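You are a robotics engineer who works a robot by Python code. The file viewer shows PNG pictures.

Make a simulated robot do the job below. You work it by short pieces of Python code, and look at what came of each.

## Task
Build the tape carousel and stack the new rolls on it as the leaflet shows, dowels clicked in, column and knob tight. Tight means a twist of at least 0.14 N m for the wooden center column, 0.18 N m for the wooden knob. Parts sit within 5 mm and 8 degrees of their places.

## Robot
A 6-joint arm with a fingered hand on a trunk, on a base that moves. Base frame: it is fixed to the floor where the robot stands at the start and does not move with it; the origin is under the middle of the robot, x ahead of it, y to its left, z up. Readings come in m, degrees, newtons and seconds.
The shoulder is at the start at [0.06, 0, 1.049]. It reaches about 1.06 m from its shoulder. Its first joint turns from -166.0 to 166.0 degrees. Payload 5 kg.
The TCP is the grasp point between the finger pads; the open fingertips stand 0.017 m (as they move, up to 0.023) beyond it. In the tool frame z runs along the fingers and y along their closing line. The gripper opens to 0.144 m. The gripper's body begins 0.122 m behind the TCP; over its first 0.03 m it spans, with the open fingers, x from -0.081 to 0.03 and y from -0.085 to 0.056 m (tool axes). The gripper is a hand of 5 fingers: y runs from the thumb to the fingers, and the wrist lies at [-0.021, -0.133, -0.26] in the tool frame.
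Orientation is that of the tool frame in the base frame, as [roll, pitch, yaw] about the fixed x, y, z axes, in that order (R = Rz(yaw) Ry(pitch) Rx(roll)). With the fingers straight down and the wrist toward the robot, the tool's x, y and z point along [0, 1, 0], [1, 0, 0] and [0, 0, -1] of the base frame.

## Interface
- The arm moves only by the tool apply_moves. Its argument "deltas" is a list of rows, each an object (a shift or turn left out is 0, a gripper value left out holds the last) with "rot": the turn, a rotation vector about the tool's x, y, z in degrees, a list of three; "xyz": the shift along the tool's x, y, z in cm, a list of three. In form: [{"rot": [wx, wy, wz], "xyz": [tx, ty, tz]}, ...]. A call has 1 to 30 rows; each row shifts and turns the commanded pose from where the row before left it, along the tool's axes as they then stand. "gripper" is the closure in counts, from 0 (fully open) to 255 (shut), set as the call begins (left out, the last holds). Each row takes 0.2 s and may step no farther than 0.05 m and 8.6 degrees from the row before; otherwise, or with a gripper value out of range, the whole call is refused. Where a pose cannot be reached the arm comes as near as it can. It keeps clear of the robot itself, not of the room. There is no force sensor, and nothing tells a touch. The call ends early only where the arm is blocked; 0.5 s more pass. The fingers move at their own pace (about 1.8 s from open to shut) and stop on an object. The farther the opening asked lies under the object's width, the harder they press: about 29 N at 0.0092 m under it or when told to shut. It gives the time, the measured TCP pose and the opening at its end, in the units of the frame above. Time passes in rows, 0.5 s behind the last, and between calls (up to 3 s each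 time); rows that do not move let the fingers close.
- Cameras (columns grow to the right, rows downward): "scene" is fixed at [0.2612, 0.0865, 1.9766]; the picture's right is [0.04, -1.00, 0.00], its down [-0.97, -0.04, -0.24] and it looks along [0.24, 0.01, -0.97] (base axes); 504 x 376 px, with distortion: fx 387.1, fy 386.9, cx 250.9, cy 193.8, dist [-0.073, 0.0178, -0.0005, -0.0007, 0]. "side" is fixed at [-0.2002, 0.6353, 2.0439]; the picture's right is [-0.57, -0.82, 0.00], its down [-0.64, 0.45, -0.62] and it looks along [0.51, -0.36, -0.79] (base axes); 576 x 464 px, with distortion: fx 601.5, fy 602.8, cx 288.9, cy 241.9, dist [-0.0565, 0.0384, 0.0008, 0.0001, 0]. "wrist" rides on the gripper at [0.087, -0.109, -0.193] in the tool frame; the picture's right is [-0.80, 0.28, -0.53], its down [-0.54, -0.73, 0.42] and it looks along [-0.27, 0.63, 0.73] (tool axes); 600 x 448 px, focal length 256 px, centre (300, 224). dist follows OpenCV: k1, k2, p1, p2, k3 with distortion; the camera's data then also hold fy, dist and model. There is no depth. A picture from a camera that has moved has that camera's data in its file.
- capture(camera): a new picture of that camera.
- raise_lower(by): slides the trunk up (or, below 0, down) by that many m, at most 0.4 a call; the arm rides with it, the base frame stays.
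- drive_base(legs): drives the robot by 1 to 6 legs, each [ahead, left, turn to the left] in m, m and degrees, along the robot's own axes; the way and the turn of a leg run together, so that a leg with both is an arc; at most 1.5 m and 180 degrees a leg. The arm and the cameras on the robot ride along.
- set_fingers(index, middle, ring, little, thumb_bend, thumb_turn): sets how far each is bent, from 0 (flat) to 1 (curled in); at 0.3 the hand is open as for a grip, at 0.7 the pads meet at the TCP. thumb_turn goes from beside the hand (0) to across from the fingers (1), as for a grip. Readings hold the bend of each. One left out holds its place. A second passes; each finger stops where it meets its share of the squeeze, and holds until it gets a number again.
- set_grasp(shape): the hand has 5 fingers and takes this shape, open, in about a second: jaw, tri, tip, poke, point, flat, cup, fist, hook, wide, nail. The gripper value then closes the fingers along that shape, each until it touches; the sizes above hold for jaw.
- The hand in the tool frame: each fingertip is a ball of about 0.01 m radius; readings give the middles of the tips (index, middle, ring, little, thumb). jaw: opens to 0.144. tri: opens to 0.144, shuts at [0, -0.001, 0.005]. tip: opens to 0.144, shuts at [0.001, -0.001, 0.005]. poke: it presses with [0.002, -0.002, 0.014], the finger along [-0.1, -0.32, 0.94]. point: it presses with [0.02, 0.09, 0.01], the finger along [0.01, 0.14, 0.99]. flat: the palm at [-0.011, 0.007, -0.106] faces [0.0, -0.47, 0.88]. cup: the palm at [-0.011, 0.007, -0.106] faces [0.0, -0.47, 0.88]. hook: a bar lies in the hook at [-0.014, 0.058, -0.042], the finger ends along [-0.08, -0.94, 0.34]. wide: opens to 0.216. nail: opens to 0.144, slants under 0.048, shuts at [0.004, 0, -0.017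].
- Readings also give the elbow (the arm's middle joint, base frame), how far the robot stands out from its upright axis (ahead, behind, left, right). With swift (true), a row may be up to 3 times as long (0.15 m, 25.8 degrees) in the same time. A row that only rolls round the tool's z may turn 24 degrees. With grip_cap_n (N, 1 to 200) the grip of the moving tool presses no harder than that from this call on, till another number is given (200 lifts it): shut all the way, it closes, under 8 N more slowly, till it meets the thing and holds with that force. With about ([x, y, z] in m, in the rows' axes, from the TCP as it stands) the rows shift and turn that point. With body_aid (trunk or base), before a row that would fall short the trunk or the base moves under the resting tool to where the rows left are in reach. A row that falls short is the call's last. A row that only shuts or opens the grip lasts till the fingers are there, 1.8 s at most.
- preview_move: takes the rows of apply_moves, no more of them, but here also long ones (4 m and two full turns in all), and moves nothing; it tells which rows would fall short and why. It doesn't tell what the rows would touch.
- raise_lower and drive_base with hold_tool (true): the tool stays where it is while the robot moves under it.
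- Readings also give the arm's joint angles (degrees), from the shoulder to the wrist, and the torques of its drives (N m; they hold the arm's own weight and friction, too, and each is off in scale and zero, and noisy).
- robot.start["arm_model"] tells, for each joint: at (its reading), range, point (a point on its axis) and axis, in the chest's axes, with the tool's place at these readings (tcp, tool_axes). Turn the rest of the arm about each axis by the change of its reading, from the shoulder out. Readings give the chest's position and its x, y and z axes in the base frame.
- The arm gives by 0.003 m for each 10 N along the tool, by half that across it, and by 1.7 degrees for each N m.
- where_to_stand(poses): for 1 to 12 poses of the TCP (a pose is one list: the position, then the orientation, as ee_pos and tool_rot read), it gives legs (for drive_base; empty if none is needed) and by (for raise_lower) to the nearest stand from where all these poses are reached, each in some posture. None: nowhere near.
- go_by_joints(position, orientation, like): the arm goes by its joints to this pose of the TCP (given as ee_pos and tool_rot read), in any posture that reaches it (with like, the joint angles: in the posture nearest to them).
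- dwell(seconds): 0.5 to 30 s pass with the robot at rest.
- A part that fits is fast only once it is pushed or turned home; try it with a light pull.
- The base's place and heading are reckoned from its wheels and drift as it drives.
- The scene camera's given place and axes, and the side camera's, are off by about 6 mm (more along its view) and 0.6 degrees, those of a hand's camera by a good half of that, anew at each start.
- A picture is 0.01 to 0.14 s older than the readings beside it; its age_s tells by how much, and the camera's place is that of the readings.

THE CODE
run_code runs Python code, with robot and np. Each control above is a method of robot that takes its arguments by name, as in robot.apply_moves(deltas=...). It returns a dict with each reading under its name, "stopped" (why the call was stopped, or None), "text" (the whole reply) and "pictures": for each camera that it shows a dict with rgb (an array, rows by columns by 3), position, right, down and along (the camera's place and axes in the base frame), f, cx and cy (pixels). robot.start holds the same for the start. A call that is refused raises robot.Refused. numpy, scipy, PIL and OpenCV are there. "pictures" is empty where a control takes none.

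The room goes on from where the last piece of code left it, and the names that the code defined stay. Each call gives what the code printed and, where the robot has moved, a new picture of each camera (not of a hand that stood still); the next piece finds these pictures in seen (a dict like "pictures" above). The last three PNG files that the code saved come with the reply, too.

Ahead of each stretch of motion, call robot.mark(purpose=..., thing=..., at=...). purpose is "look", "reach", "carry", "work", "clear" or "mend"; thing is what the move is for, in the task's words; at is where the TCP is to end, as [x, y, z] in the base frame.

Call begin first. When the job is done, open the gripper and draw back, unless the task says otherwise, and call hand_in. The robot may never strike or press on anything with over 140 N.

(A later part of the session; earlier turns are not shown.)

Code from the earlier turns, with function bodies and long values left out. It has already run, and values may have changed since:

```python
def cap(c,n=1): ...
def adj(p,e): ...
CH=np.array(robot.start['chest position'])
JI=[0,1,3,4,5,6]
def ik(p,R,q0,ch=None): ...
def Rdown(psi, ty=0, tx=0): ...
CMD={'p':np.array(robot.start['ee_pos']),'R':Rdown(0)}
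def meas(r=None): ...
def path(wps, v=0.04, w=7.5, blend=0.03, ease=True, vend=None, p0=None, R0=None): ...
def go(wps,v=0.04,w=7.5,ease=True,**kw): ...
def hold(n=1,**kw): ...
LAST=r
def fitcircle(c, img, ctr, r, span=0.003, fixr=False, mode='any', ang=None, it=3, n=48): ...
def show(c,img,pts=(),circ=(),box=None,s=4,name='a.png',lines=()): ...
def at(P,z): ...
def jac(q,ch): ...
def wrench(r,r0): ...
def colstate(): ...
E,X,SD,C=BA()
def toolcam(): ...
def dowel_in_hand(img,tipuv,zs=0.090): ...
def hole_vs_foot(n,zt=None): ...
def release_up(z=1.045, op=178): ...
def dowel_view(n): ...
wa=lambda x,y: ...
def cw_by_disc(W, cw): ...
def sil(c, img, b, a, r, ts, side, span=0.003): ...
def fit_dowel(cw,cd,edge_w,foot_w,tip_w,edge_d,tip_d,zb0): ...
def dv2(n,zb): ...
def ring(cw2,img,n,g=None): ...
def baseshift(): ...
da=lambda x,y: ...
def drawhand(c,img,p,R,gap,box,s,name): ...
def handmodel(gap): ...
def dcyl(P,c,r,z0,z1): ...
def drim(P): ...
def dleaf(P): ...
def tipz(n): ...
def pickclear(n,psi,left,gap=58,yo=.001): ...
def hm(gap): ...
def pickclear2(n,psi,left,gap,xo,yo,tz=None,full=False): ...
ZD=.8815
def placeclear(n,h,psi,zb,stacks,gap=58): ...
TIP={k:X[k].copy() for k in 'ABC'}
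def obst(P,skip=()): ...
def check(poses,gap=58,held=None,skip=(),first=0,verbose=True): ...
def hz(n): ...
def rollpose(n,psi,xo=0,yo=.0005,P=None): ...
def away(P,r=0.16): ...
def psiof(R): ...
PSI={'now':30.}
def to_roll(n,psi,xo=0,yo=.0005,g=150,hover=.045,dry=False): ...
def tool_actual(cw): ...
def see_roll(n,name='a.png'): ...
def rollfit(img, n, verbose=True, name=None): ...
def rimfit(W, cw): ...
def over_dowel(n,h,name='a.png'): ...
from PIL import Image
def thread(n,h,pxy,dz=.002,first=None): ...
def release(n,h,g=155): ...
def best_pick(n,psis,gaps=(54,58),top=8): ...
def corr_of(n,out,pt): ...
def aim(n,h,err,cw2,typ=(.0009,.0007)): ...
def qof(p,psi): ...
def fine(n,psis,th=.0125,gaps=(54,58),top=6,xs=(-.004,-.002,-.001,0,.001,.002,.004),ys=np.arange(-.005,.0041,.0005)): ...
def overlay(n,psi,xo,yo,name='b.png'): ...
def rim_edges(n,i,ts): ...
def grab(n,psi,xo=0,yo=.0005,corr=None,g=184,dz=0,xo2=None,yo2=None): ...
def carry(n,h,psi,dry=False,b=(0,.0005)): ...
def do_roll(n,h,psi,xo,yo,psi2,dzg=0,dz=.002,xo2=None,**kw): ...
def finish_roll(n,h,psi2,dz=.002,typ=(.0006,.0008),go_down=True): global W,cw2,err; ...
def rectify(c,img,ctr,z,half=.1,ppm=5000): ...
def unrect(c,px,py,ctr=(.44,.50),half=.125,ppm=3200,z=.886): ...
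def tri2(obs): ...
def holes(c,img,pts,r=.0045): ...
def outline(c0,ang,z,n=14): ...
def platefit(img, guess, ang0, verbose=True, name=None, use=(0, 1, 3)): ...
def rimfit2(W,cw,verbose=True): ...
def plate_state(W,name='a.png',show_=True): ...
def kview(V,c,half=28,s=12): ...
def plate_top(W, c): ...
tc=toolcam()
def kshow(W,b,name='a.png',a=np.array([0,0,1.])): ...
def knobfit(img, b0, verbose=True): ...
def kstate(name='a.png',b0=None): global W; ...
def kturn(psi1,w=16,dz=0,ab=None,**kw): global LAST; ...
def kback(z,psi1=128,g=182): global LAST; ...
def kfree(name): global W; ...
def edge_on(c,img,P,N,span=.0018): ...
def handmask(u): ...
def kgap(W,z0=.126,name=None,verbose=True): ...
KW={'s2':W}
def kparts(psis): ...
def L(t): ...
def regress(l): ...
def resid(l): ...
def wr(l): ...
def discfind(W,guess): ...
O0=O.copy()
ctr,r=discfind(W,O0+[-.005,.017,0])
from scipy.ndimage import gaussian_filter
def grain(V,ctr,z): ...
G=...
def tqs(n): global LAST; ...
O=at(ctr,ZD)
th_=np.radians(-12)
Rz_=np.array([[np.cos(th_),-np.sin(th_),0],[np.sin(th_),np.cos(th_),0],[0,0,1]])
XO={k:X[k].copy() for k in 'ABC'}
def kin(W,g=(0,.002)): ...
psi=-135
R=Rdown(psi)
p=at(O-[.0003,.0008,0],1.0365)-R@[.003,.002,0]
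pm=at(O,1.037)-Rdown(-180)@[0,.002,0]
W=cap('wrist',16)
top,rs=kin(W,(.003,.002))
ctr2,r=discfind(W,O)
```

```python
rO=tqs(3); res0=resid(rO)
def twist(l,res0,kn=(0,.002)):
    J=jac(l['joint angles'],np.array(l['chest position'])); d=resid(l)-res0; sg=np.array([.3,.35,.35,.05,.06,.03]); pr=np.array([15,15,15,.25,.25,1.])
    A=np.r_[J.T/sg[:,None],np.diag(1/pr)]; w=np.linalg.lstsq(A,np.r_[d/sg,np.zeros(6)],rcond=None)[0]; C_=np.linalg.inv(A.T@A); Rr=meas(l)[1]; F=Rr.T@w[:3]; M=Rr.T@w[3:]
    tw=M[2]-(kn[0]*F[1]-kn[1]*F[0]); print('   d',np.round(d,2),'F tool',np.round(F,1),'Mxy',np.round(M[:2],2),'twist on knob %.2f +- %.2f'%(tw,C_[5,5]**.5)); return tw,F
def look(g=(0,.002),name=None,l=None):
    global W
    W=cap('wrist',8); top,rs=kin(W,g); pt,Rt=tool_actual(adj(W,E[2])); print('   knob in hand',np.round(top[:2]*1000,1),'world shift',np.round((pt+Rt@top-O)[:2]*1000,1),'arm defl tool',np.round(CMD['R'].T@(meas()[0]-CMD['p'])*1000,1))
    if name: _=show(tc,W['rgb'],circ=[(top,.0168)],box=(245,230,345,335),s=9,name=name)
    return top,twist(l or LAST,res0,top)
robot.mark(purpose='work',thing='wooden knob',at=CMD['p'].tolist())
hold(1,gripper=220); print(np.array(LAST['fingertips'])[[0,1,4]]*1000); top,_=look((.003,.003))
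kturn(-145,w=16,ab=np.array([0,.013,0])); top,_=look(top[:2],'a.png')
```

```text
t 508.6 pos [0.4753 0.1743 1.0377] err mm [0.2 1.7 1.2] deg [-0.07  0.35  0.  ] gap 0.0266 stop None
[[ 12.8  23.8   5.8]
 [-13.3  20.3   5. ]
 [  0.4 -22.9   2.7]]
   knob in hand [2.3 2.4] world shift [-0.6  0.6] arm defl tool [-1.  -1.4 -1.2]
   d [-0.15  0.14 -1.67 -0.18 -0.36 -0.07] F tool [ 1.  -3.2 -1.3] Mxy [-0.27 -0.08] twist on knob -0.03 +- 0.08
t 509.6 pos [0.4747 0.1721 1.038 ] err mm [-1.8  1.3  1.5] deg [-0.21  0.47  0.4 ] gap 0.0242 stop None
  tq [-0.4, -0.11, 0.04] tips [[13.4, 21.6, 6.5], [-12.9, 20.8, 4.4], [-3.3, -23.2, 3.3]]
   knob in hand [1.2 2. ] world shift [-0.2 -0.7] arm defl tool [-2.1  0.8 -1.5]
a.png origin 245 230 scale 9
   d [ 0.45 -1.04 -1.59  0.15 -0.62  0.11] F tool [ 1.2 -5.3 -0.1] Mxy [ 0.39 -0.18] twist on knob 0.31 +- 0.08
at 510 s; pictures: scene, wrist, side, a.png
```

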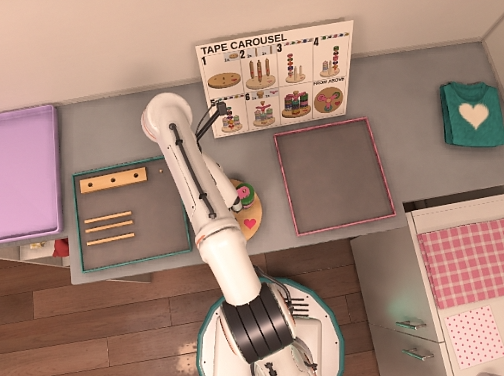

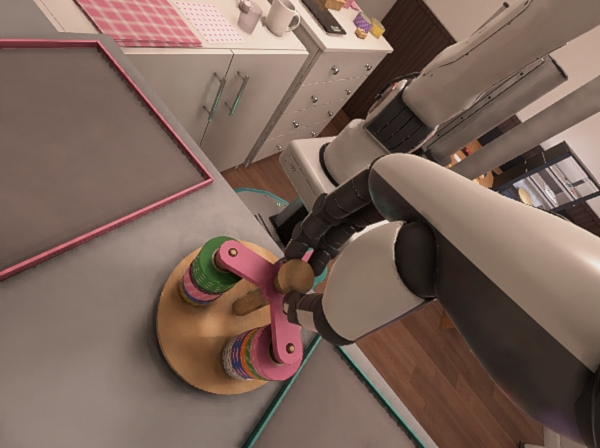

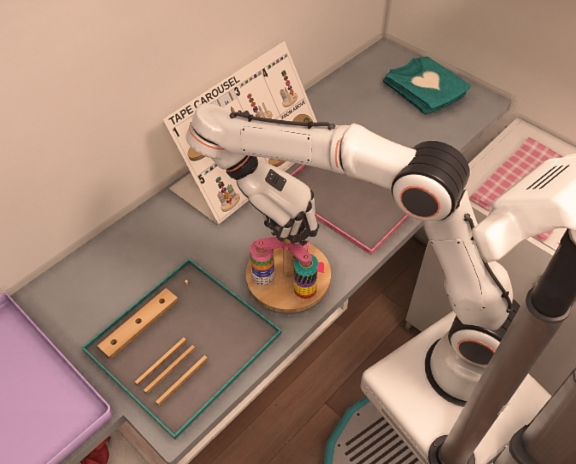

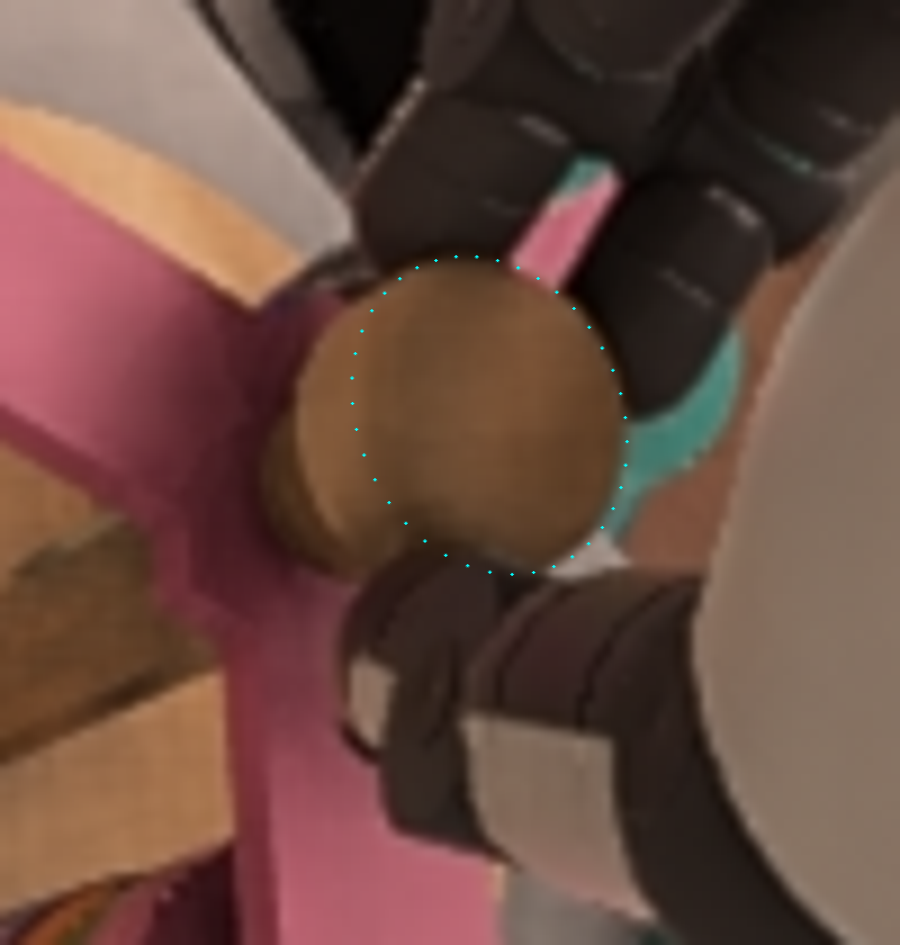

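```python
r=tqs(3); print(r['tipsraw'][:,[0,1,4]].reshape(3,-1)*1000); print(r['raw'][:,JI]); twist(r,res0,top)
kturn(-154,w=16,ab=np.array([0,.012,0])); top,_=look(top[:2],'a.png')
r=tqs(3); print(r['tipsraw'][:,[0,1,4]].reshape(3,-1)*1000); print(r['raw'][:,JI]); twist(r,res0,top); r154=r
```

```text
[[ 13.1  23.7   5.9 -12.5  20.7   4.7  -3.3 -23.2   3.3]
 [ 13.1  23.7   5.9 -13.3  19.4   5.4  -3.3 -23.2   3.3]
 [ 13.1  23.7   5.9 -13.3  19.4   5.4  -2.2 -22.6   2.8]]
[[  0.07 -24.07 -13.89  -0.85   0.05   0.11]
 [  0.36 -24.31 -14.21  -0.97  -0.14   0.15]
 [  0.61 -24.48 -13.66  -0.95  -0.1    0.21]]
   d [ 0.54 -0.65 -1.08 -0.36 -0.57  0.22] F tool [ 1.6 -3.1 -0.5] Mxy [0.16 0.07] twist on knob 0.18 +- 0.08
t 511.8 pos [0.4767 0.1706 1.0366] err mm [-0.8  1.4  0.1] deg [0.14 0.4  0.7 ] gap 0.0252 stop None
  tq [-0.56, 0.48, 0.22] tips [[12.7, 22.3, 5.9], [-12.5, 22.0, 4.2], [0.6, -23.0, 4.2]]
   knob in hand [-0.4  2.8] world shift [-1.1 -1.5] arm defl tool [-1.6  0.1 -0.1]
a.png origin 245 230 scale 9
   d [ 0.39  0.22 -0.55 -0.27 -0.21  0.28] F tool [ 0.7 -2.   0.4] Mxy [-0.03  0.14] twist on knob 0.25 +- 0.07
[[ 12.7  22.3   5.9 -12.5  22.    4.2   0.6 -23.    4.2]
 [ 12.7  22.3   5.9 -12.5  22.    4.2   0.6 -23.    4.2]
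 [ 12.7  22.3   5.9 -12.5  22.    4.2   0.6 -23.    4.2]]
[[  0.15 -24.78 -13.8   -0.56   0.33   0.18]
 [ -0.03 -24.09 -13.75  -0.56   0.45   0.22]
 [  0.33 -23.79 -13.78  -0.4    0.31   0.21]]
   d [ 0.35 -0.43 -0.99 -0.21 -0.33  0.26] F tool [ 0.6 -3.  -0.4] Mxy [0.09 0.11] twist on knob 0.25 +- 0.07
at 513 s; pictures: scene, wrist, side, a.png
```

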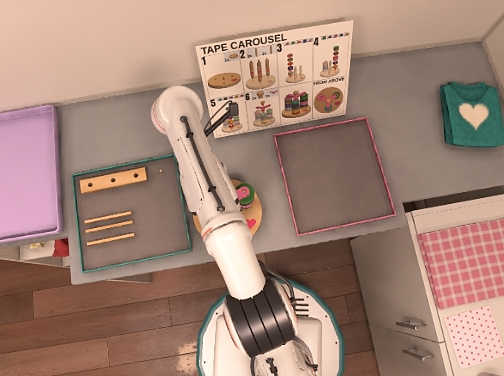

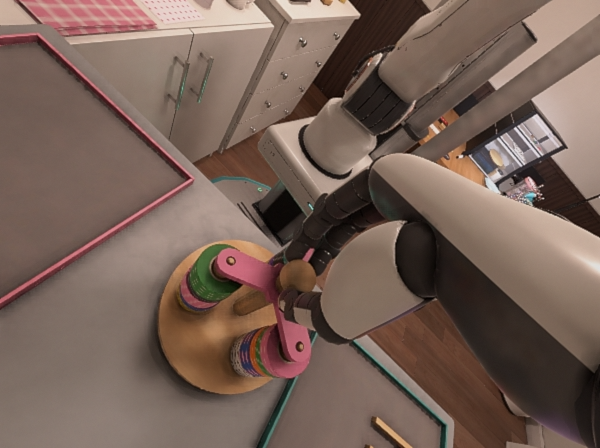

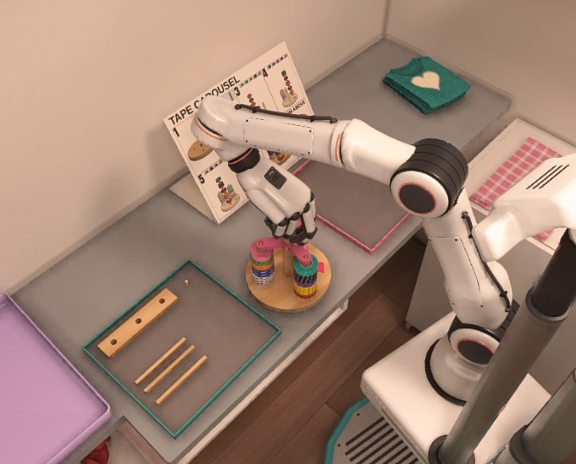

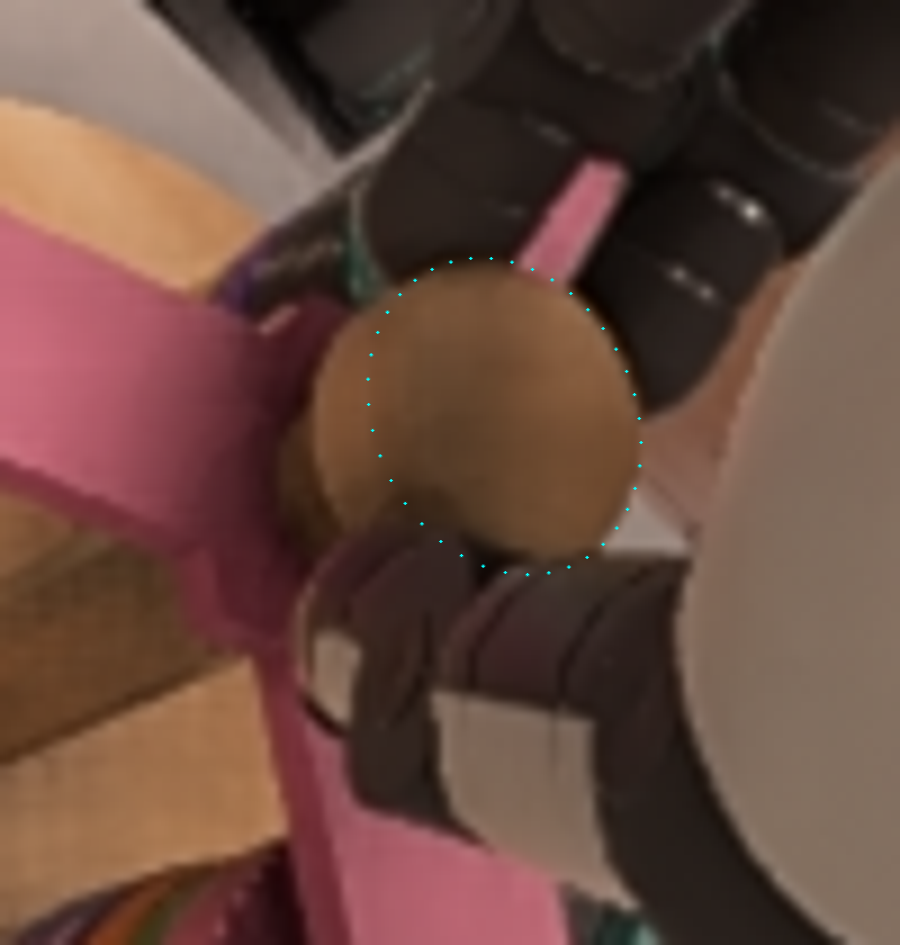

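```python
robot.mark(purpose='work', thing='wooden knob', at=[float(v) for v in CMD['p']])
r=kturn(-162,w=16,ab=np.array([0,.012,0]))
r162=tqs(4); print(r162['raw'][:,4:], r162['tool_rot'], r162['fingertips'])
top,_=look(top[:2],'a.png')
```

```text
t 514.2 pos [0.4782 0.1689 1.0378] err mm [0.1 1.2 1.3] deg [-0.16  0.47  0.7 ] gap 0.025 stop None
  tq [-0.34, 0.36, 0.22] tips [[13.1, 21.4, 4.8], [-13.4, 23.0, 5.7], [-2.1, -22.7, 4.4]]
[[-0.62  0.22  0.28]
 [-0.79  0.24  0.2 ]
 [-0.61  0.49  0.11]
 [ 0.05  0.42  0.02]] [179.5, 0.1, -71.6] [[0.0117, 0.0208, 0.005], [-0.0127, 0.0228, 0.0038], [-0.0351, -0.0056, -0.093], [-0.0529, -0.0081, -0.1], [0.0062, -0.0216, 0.0034]]
   knob in hand [-2.9  2.4] world shift [-1.3 -0.1] arm defl tool [-0.6  0.  -2.7]
a.png origin 245 230 scale 9
   d [ 1.05 -0.31 -1.54 -0.45 -0.53  0.22] F tool [ 1.5 -4.  -0.9] Mxy [-0.05 -0.01] twist on knob 0.26 +- 0.07
at 516 s; pictures: scene, wrist, side, a.png
```

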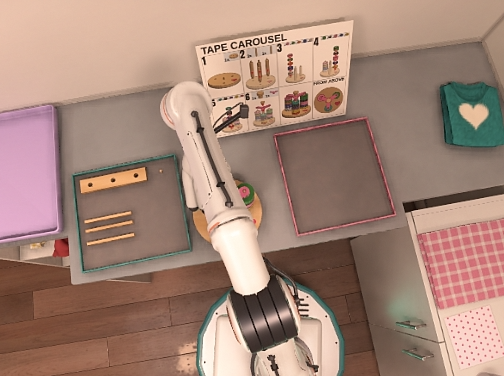

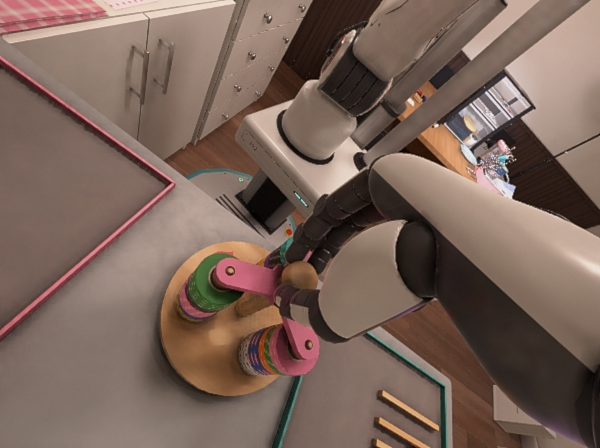

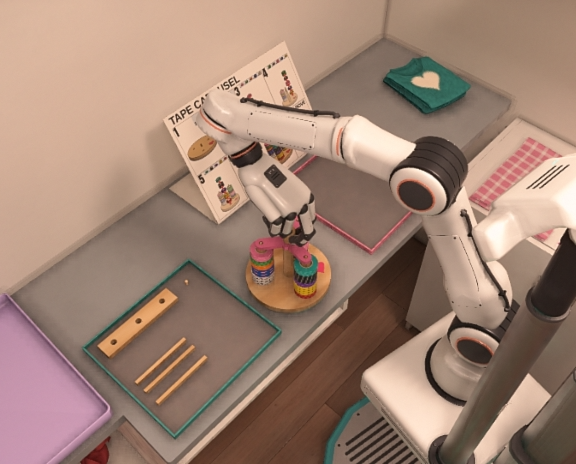

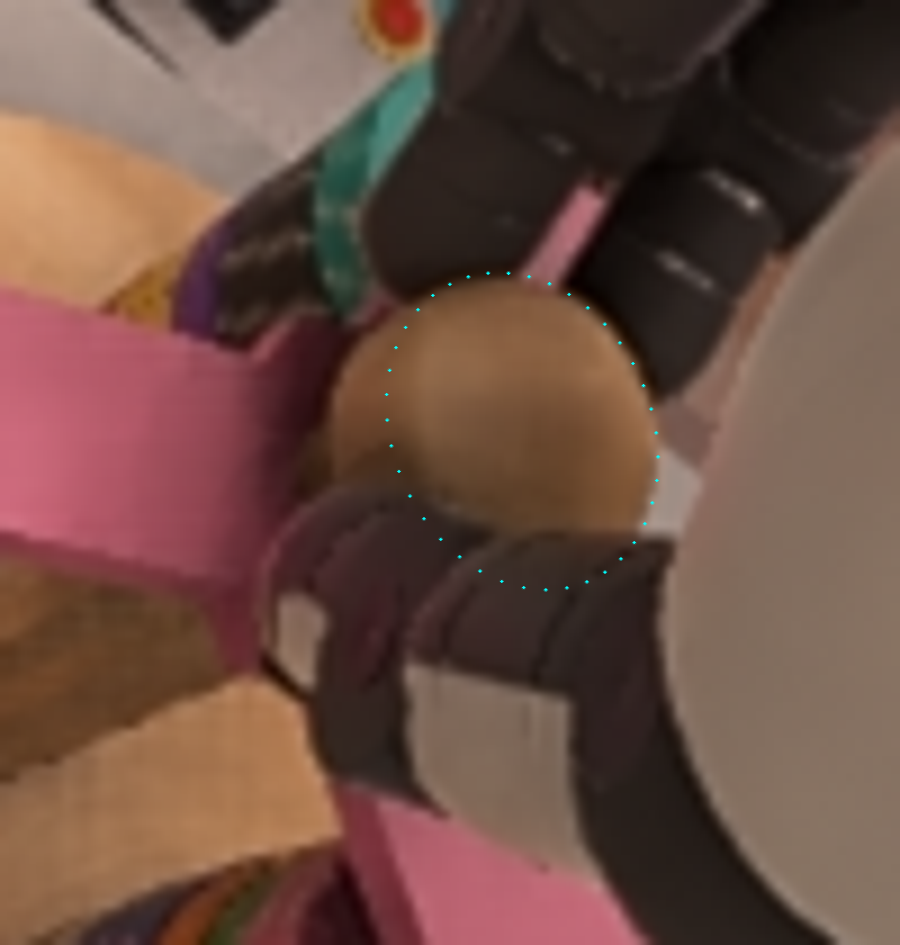

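```python
robot.mark(purpose='clear', thing='wooden knob', at=[float(CMD['p'][0]),float(CMD['p'][1]),1.12])
r=hold(1,gripper=150)
rF=tqs(4); print(rF['raw'], rF['tool_rot'], rF['ee_pos'], rF['finger_gap'])
print('r154 vs free'); twist(r154,resid(rF),(-0.0004,0.0028))
print('r162 vs free'); twist(r162,resid(rF),top)
wrench(r162,rF)
print('free vs res0'); twist(rF,res0,top)
W=cap('wrist',8)
try:
    print(discfind(W,O))
except Exception as e: print('discfind',e)
```

```text
t 517.9 pos [0.4784 0.1688 1.0376] err mm [0.3 1.1 1.1] deg [-0.03  0.41  0.3 ] gap 0.0582 stop None
[[ -0.38 -23.96   0.55 -13.05  -0.01   0.89  -0.07]
 [ -0.24 -24.04   0.34 -12.73  -0.02   0.98  -0.1 ]
 [ -0.33 -24.26   0.33 -12.67   0.02   0.95  -0.07]
 [ -0.14 -24.11   0.26 -12.41  -0.03   0.89  -0.04]] [179.6, 0.1, -71.7] [0.4784, 0.1687, 1.0376] 0.0582
r154 vs free
   d [ 0.42 -0.39 -1.08 -0.24 -0.38  0.26] F tool [ 0.7 -3.3 -0.3] Mxy [0.09 0.1 ] twist on knob 0.26 +- 0.07
r162 vs free
   d [ 1.12 -0.27 -1.63 -0.48 -0.58  0.22] F tool [ 1.6 -4.4 -0.9] Mxy [-0.06 -0.02] twist on knob 0.27 +- 0.07
dtau [ 1.12 -0.32 -1.64 -0.48 -0.59  0.22] hand exerts [ 4.37 -0.12  0.98 -0.02  0.   -0.24]
free vs res0
   d [-0.07 -0.04  0.09  0.03  0.05  0.  ] F tool [-0.1  0.3 -0.1] Mxy [0.01 0.01] twist on knob -0.01 +- 0.07
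disc [0.4762 0.1704 0.8815] [-5.1 17.4] 100.31 0.16 222.0
(array([0.4762, 0.1704, 0.8815]), np.float64(0.10031013875928932))
at 520 s; pictures: scene, wrist, side
```

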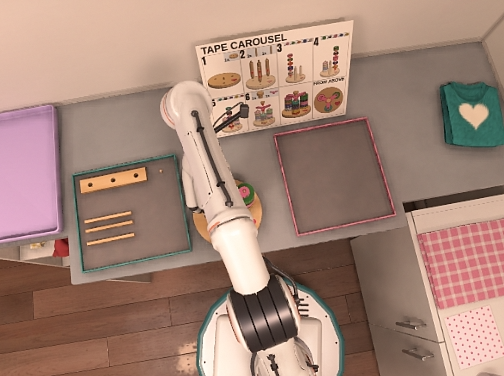

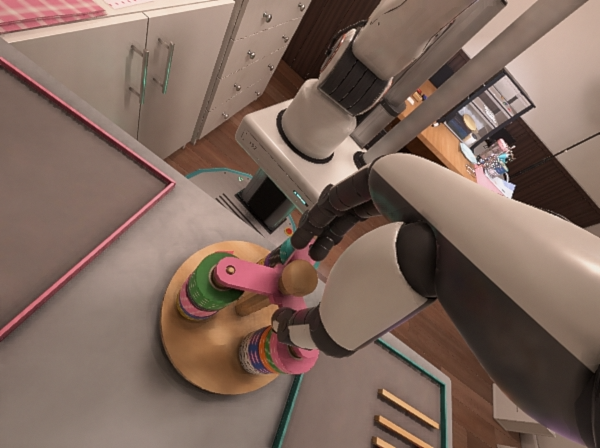

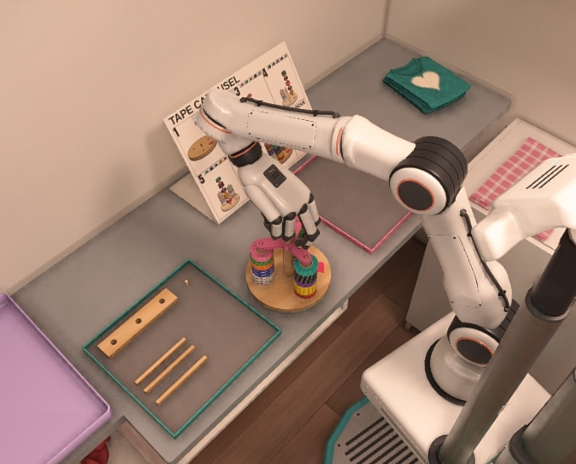

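```python
p0=CMD['p'].copy(); R0=CMD['R'].copy()
pe=np.array([0.40,0.13,1.22])
wps=[(p0+[0,0,0.07],R0),(pe,Rdown(-140))]
pl=path(wps,0.035,7.5,ease=True)
print(len(pl)); 
# preview
from scipy.spatial.transform import Rotation as Ro_
pc,Rc=p0,R0; rows=[]
for p_,R_ in pl:
    rows.append({'xyz':(Rc.T@(p_-pc)*100).tolist(),'rot':np.degrees(Ro_.from_matrix(Rc.T@R_).as_rotvec()).tolist()}); pc,Rc=p_,R_
pv=robot.preview_move(deltas=rows); print(pv['text'])
print(np.round([p for p,_ in pl],3))
```

```text
8
would fall short: row 3, 4, 5, 6, 7 (row 3: joint 5 at its end (1 is at the shoulder); short by 0.031 m and 1.0 degrees; no clear posture reaches the last pose from here; it does with the base 0.0 m ahead and 0.3 to the left; it does with the tool turned by [19.0, -23.0, 0.0] degrees about the base axes; with body_aid the robot looks for a place from which the rows are in reach)
fingertips at the last pose, as now bent (base frame): [[0.378, 0.096, 1.215], [0.362, 0.114, 1.215], [0.386, 0.164, 1.3], [0.377, 0.177, 1.309], [0.432, 0.157, 1.216]]
[[0.478 0.168 1.046]
 [0.478 0.168 1.074]
 [0.473 0.165 1.107]
 [0.458 0.158 1.135]
 [0.439 0.149 1.163]
 [0.42  0.14  1.19 ]
 [0.405 0.133 1.212]
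 [0.4   0.13  1.22 ]]
at 520 s; pictures: scene, wrist, side
```

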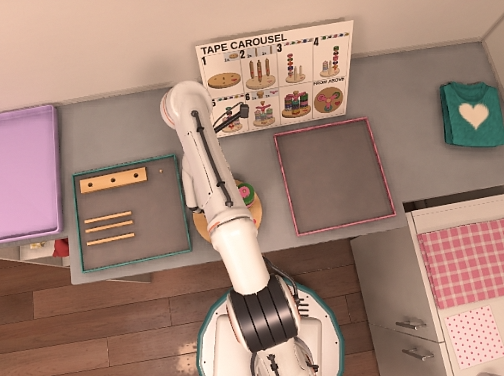

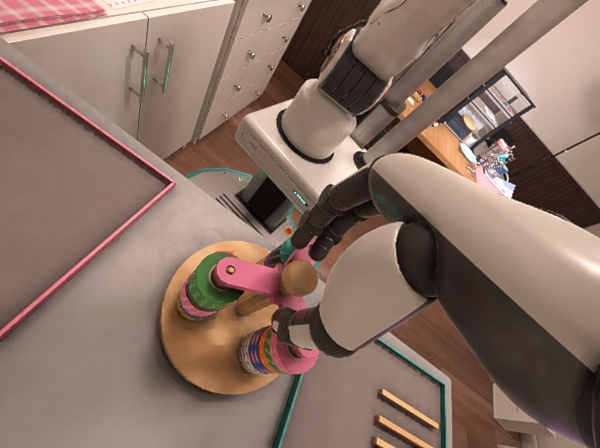

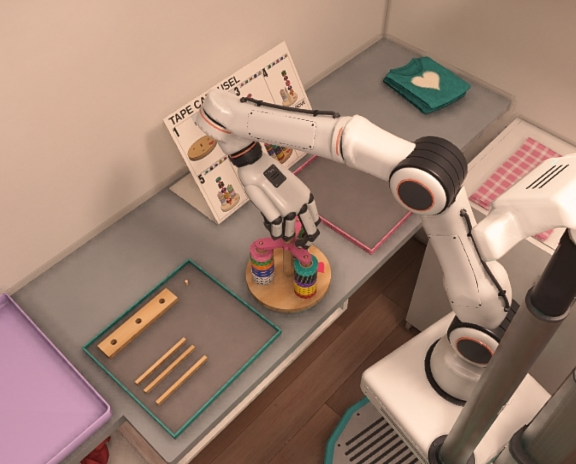

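```python
def prev(wps,v=0.035,w=7.5):
    pl=path(wps,v,w,ease=True); pc,Rc=CMD['p'],CMD['R']; rows=[]
    for p_,R_ in pl:
        rows.append({'xyz':(Rc.T@(p_-pc)*100).tolist(),'rot':np.degrees(Ro_.from_matrix(Rc.T@R_).as_rotvec()).tolist()}); pc,Rc=p_,R_
    pv=robot.preview_move(deltas=rows); print(len(rows),pv['text'][:260].split('\n')[0]); return pl
for pe,ps in [((0.47,0.02,1.18),-120),((0.47,0.02,1.18),-90),((0.46,0.0,1.17),-70),((0.478,0.169,1.18),-100),((0.50,0.0,1.18),-162),((0.46,0.0,1.15),-110)]:
    print(pe,ps); prev([(p0+[0,0,0.06],R0),(np.array(pe),Rdown(ps))])
```

```text
(0.47, 0.02, 1.18) -120
10 would fall short: row 3, 4 (row 3: joint 5 at its end (1 is at the shoulder); short by 0.019 m and 2.0 degrees; another posture of the arm reaches the last pose; with body_aid the robot looks for a place from which the rows are in reach)
(0.47, 0.02, 1.18) -90
14 would fall short: row 3, 4 (row 3: joint 5 at its end (1 is at the shoulder); short by 0.019 m and 2.0 degrees; another posture of the arm reaches the last pose; with body_aid the robot looks for a place from which the rows are in reach)
(0.46, 0.0, 1.17) -70
16 would fall short: row 3 (row 3: joint 5 at its end (1 is at the shoulder); short by 0.021 m and 3.0 degrees; another posture of the arm reaches the last pose; with body_aid the robot looks for a place from which the rows are in reach)
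(0.478, 0.169, 1.18) -100
12 would fall short: row 3, 4, 5, 7 (row 3: joint 5 at its end (1 is at the shoulder); short by 0.022 m and 3.0 degrees; another posture of the arm reaches the last pose; with body_aid the robot looks for a place from which the rows are in reach)
(0.5, 0.0, 1.18) -162
9 would fall short: row 3, 4, 5, 6, 7, 8 (row 3: joint 5 at its end (1 is at the shoulder); short by 0.028 m and 0.0 degrees; the last pose is in reach with the trunk moved by 0.1 m; with body_aid the robot looks for a place from which the rows are in reach)
(0.46, 0.0, 1.15) -110
11 would fall short: row 3 (row 3: joint 5 at its end (1 is at the shoulder); short by 0.018 m and 2.0 degrees; another posture of the arm reaches the last pose; with body_aid the robot looks for a place from which the rows are in reach)
at 520 s; pictures: scene, wrist, side
```

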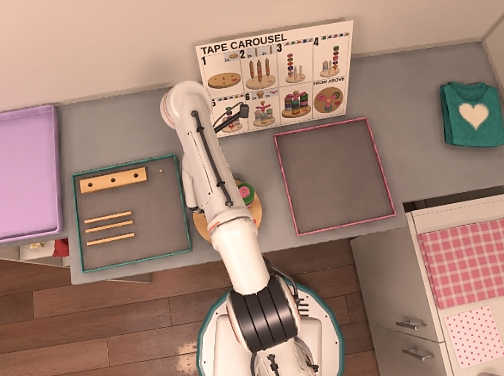

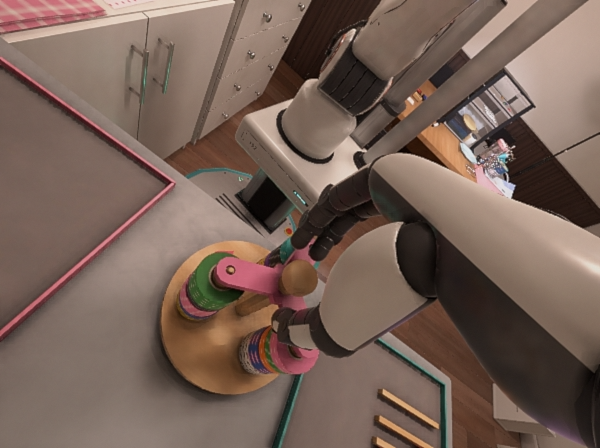

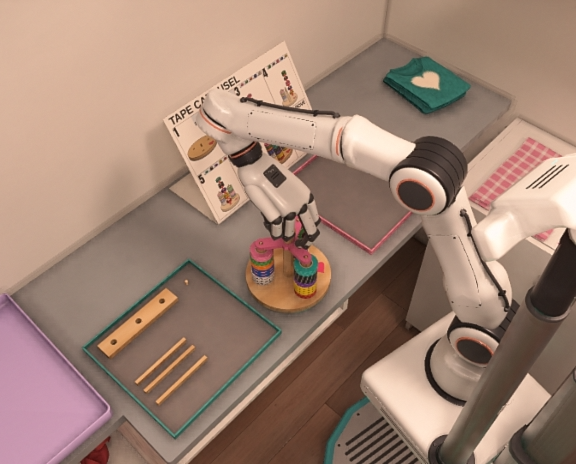

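```python
for mid,pm,pe,ps in [(0.05,-140,(0.46,0.0,1.16),-70),(0.055,-130,(0.46,0.0,1.17),-60),(0.055,-125,(0.44,0.0,1.18),-45),(0.06,-120,(0.44,0.0,1.18),-45)]:
    print(mid,pm,pe,ps); pl=prev([(p0+[0,0,mid],Rdown(pm)),(np.array(pe),Rdown(ps))]); print(np.round([p for p,_ in pl[:9]],3).tolist())
```

```text
0.05 -140 (0.46, 0.0, 1.16) -70
15 every row is in reach
[[0.478, 0.168, 1.041], [0.478, 0.168, 1.053], [0.478, 0.168, 1.069], [0.478, 0.164, 1.083], [0.476, 0.152, 1.093], [0.475, 0.135, 1.101], [0.473, 0.119, 1.108], [0.471, 0.102, 1.115], [0.469, 0.085, 1.123]]
0.055 -130 (0.46, 0.0, 1.17) -60
16 every row is in reach
[[0.478, 0.168, 1.04], [0.478, 0.168, 1.05], [0.478, 0.168, 1.062], [0.478, 0.168, 1.075], [0.478, 0.166, 1.087], [0.477, 0.156, 1.096], [0.475, 0.139, 1.105], [0.473, 0.122, 1.113], [0.471, 0.105, 1.121]]
0.055 -125 (0.44, 0.0, 1.18) -45
18 every row is in reach
[[0.478, 0.168, 1.04], [0.478, 0.168, 1.048], [0.478, 0.168, 1.059], [0.478, 0.168, 1.07], [0.478, 0.168, 1.08], [0.477, 0.164, 1.091], [0.475, 0.153, 1.099], [0.471, 0.138, 1.107], [0.468, 0.123, 1.115]]
0.06 -120 (0.44, 0.0, 1.18) -45
18 every row is in reach
[[0.478, 0.168, 1.039], [0.478, 0.168, 1.048], [0.478, 0.168, 1.058], [0.478, 0.168, 1.068], [0.478, 0.168, 1.079], [0.478, 0.167, 1.089], [0.477, 0.161, 1.098], [0.473, 0.147, 1.107], [0.47, 0.131, 1.115]]
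at 520 s; pictures: scene, wrist, side
```

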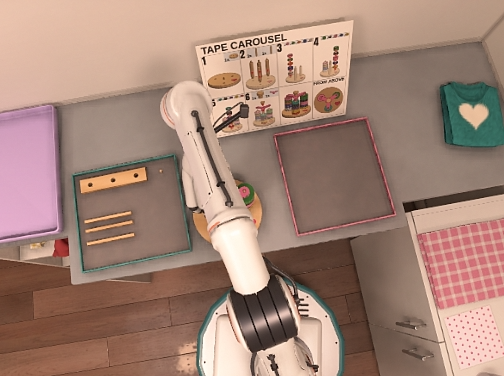

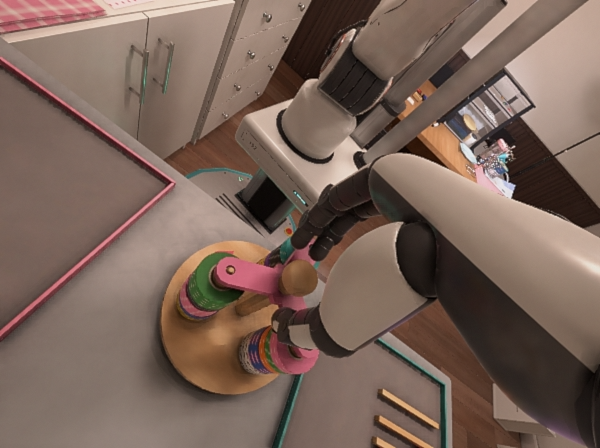

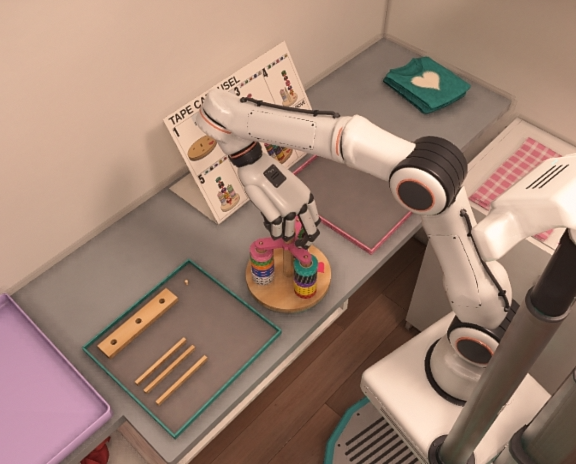

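```python
pe=np.array([0.46,0.0,1.17])
robot.mark(purpose='clear', thing='tape carousel', at=pe.tolist())
r=go([(p0+[0,0,0.055],Rdown(-130)),(pe,Rdown(-60))],v=0.035,gripper=0); PSI['now']=-60
print(r['stopped'], r['finger_gap'], r['joint angles'])
from PIL import Image
S=cap('side',8); C=cap('scene',8)
Image.fromarray(np.asarray(S['rgb']).astype(np.uint8)).crop((225,205,355,325)).resize((1040,960),Image.BICUBIC).save('f_side.png')
Image.fromarray(np.asarray(C['rgb']).astype(np.uint8)).crop((60,10,360,280)).resize((1200,1080),Image.BICUBIC).save('f_scene.png')
```

```text
t 524.2 pos [0.4628 0.0008 1.1728] err mm [2.8 0.8 2.8] deg [-0.24  0.21  0.2 ] gap 0.1359 stop None
None 0.1359 [-18.4, -18.8, 0.0, 109.2, -67.1, 99.5, 50.0]
at 527 s; pictures: scene, wrist, side, f_side.png, f_scene.png
```

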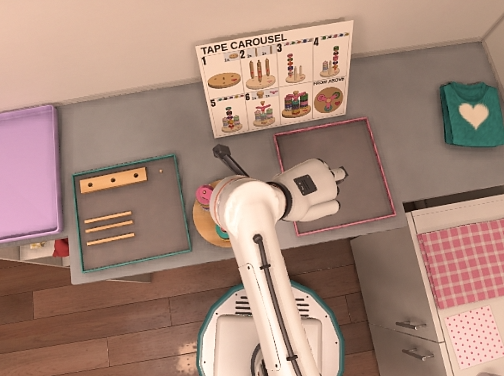

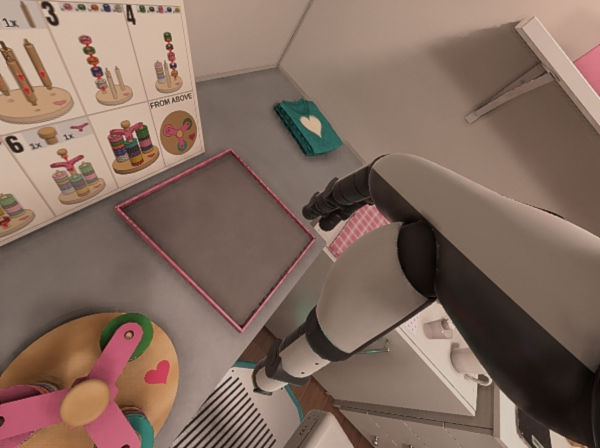

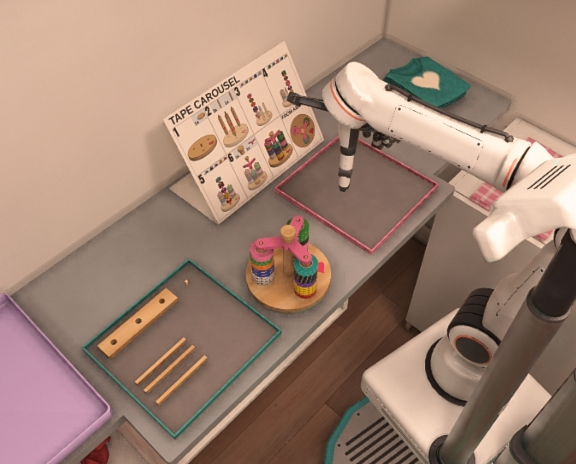

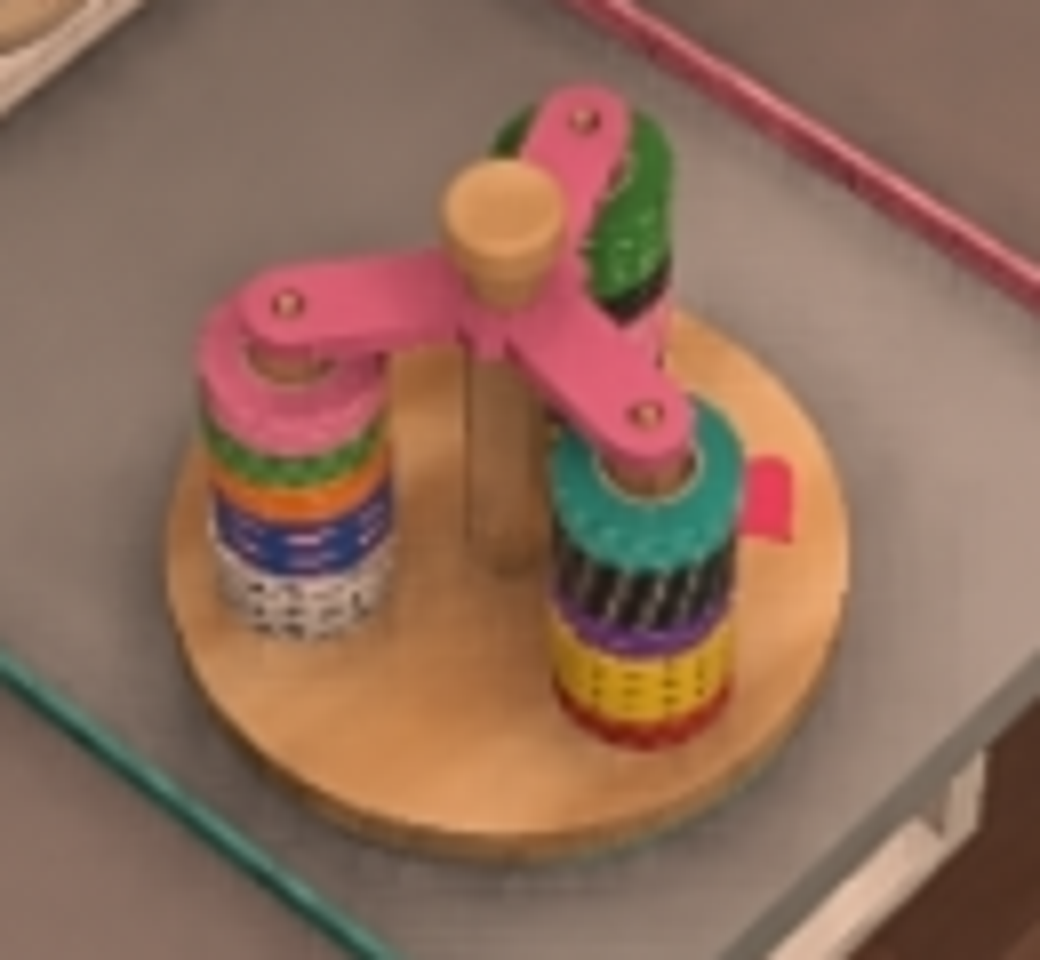

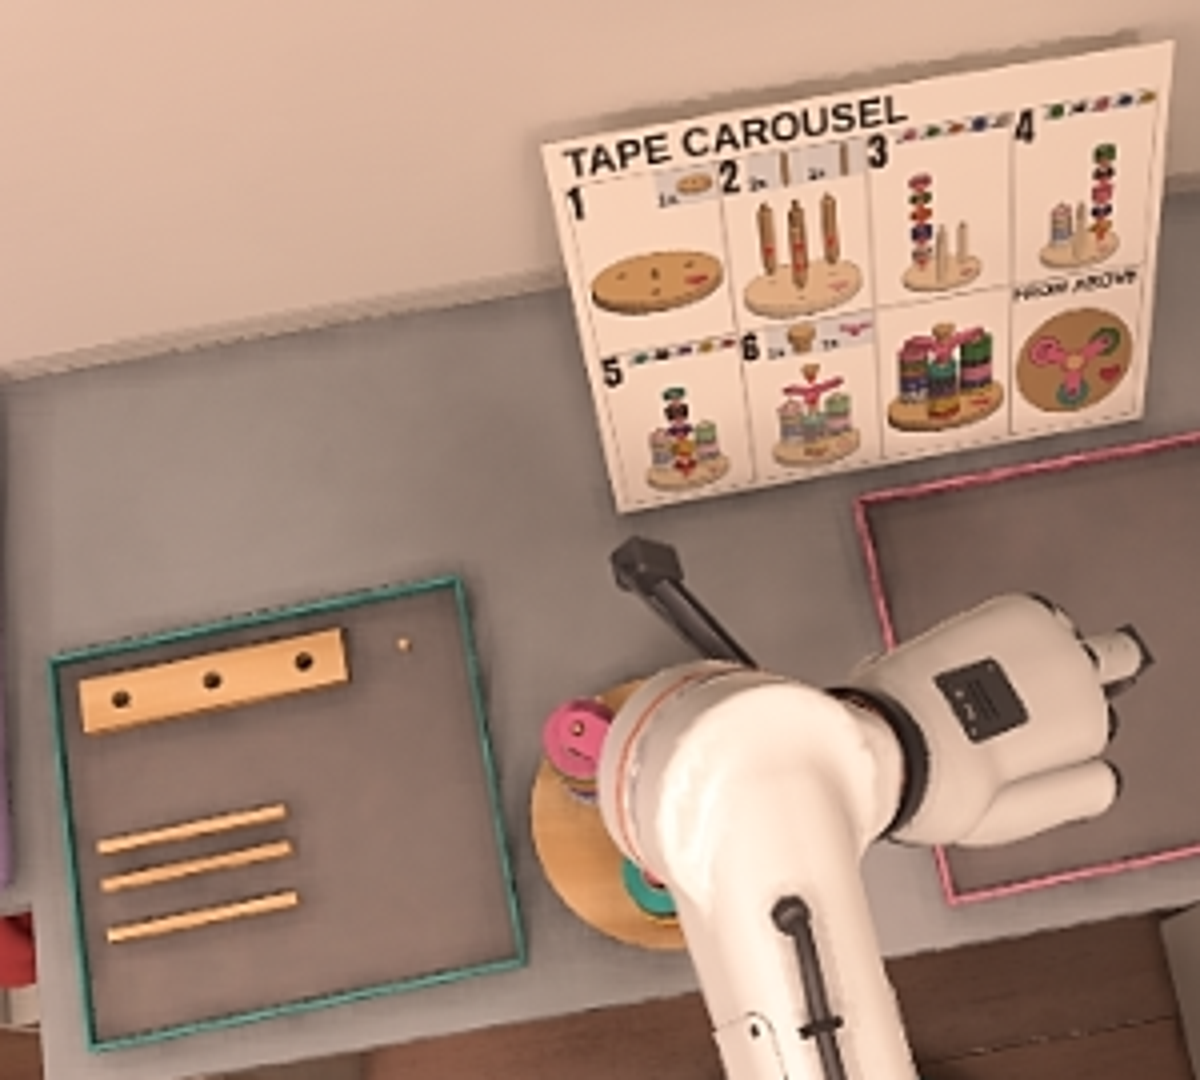

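Request:
hand_in()

```text
Handed in.
```

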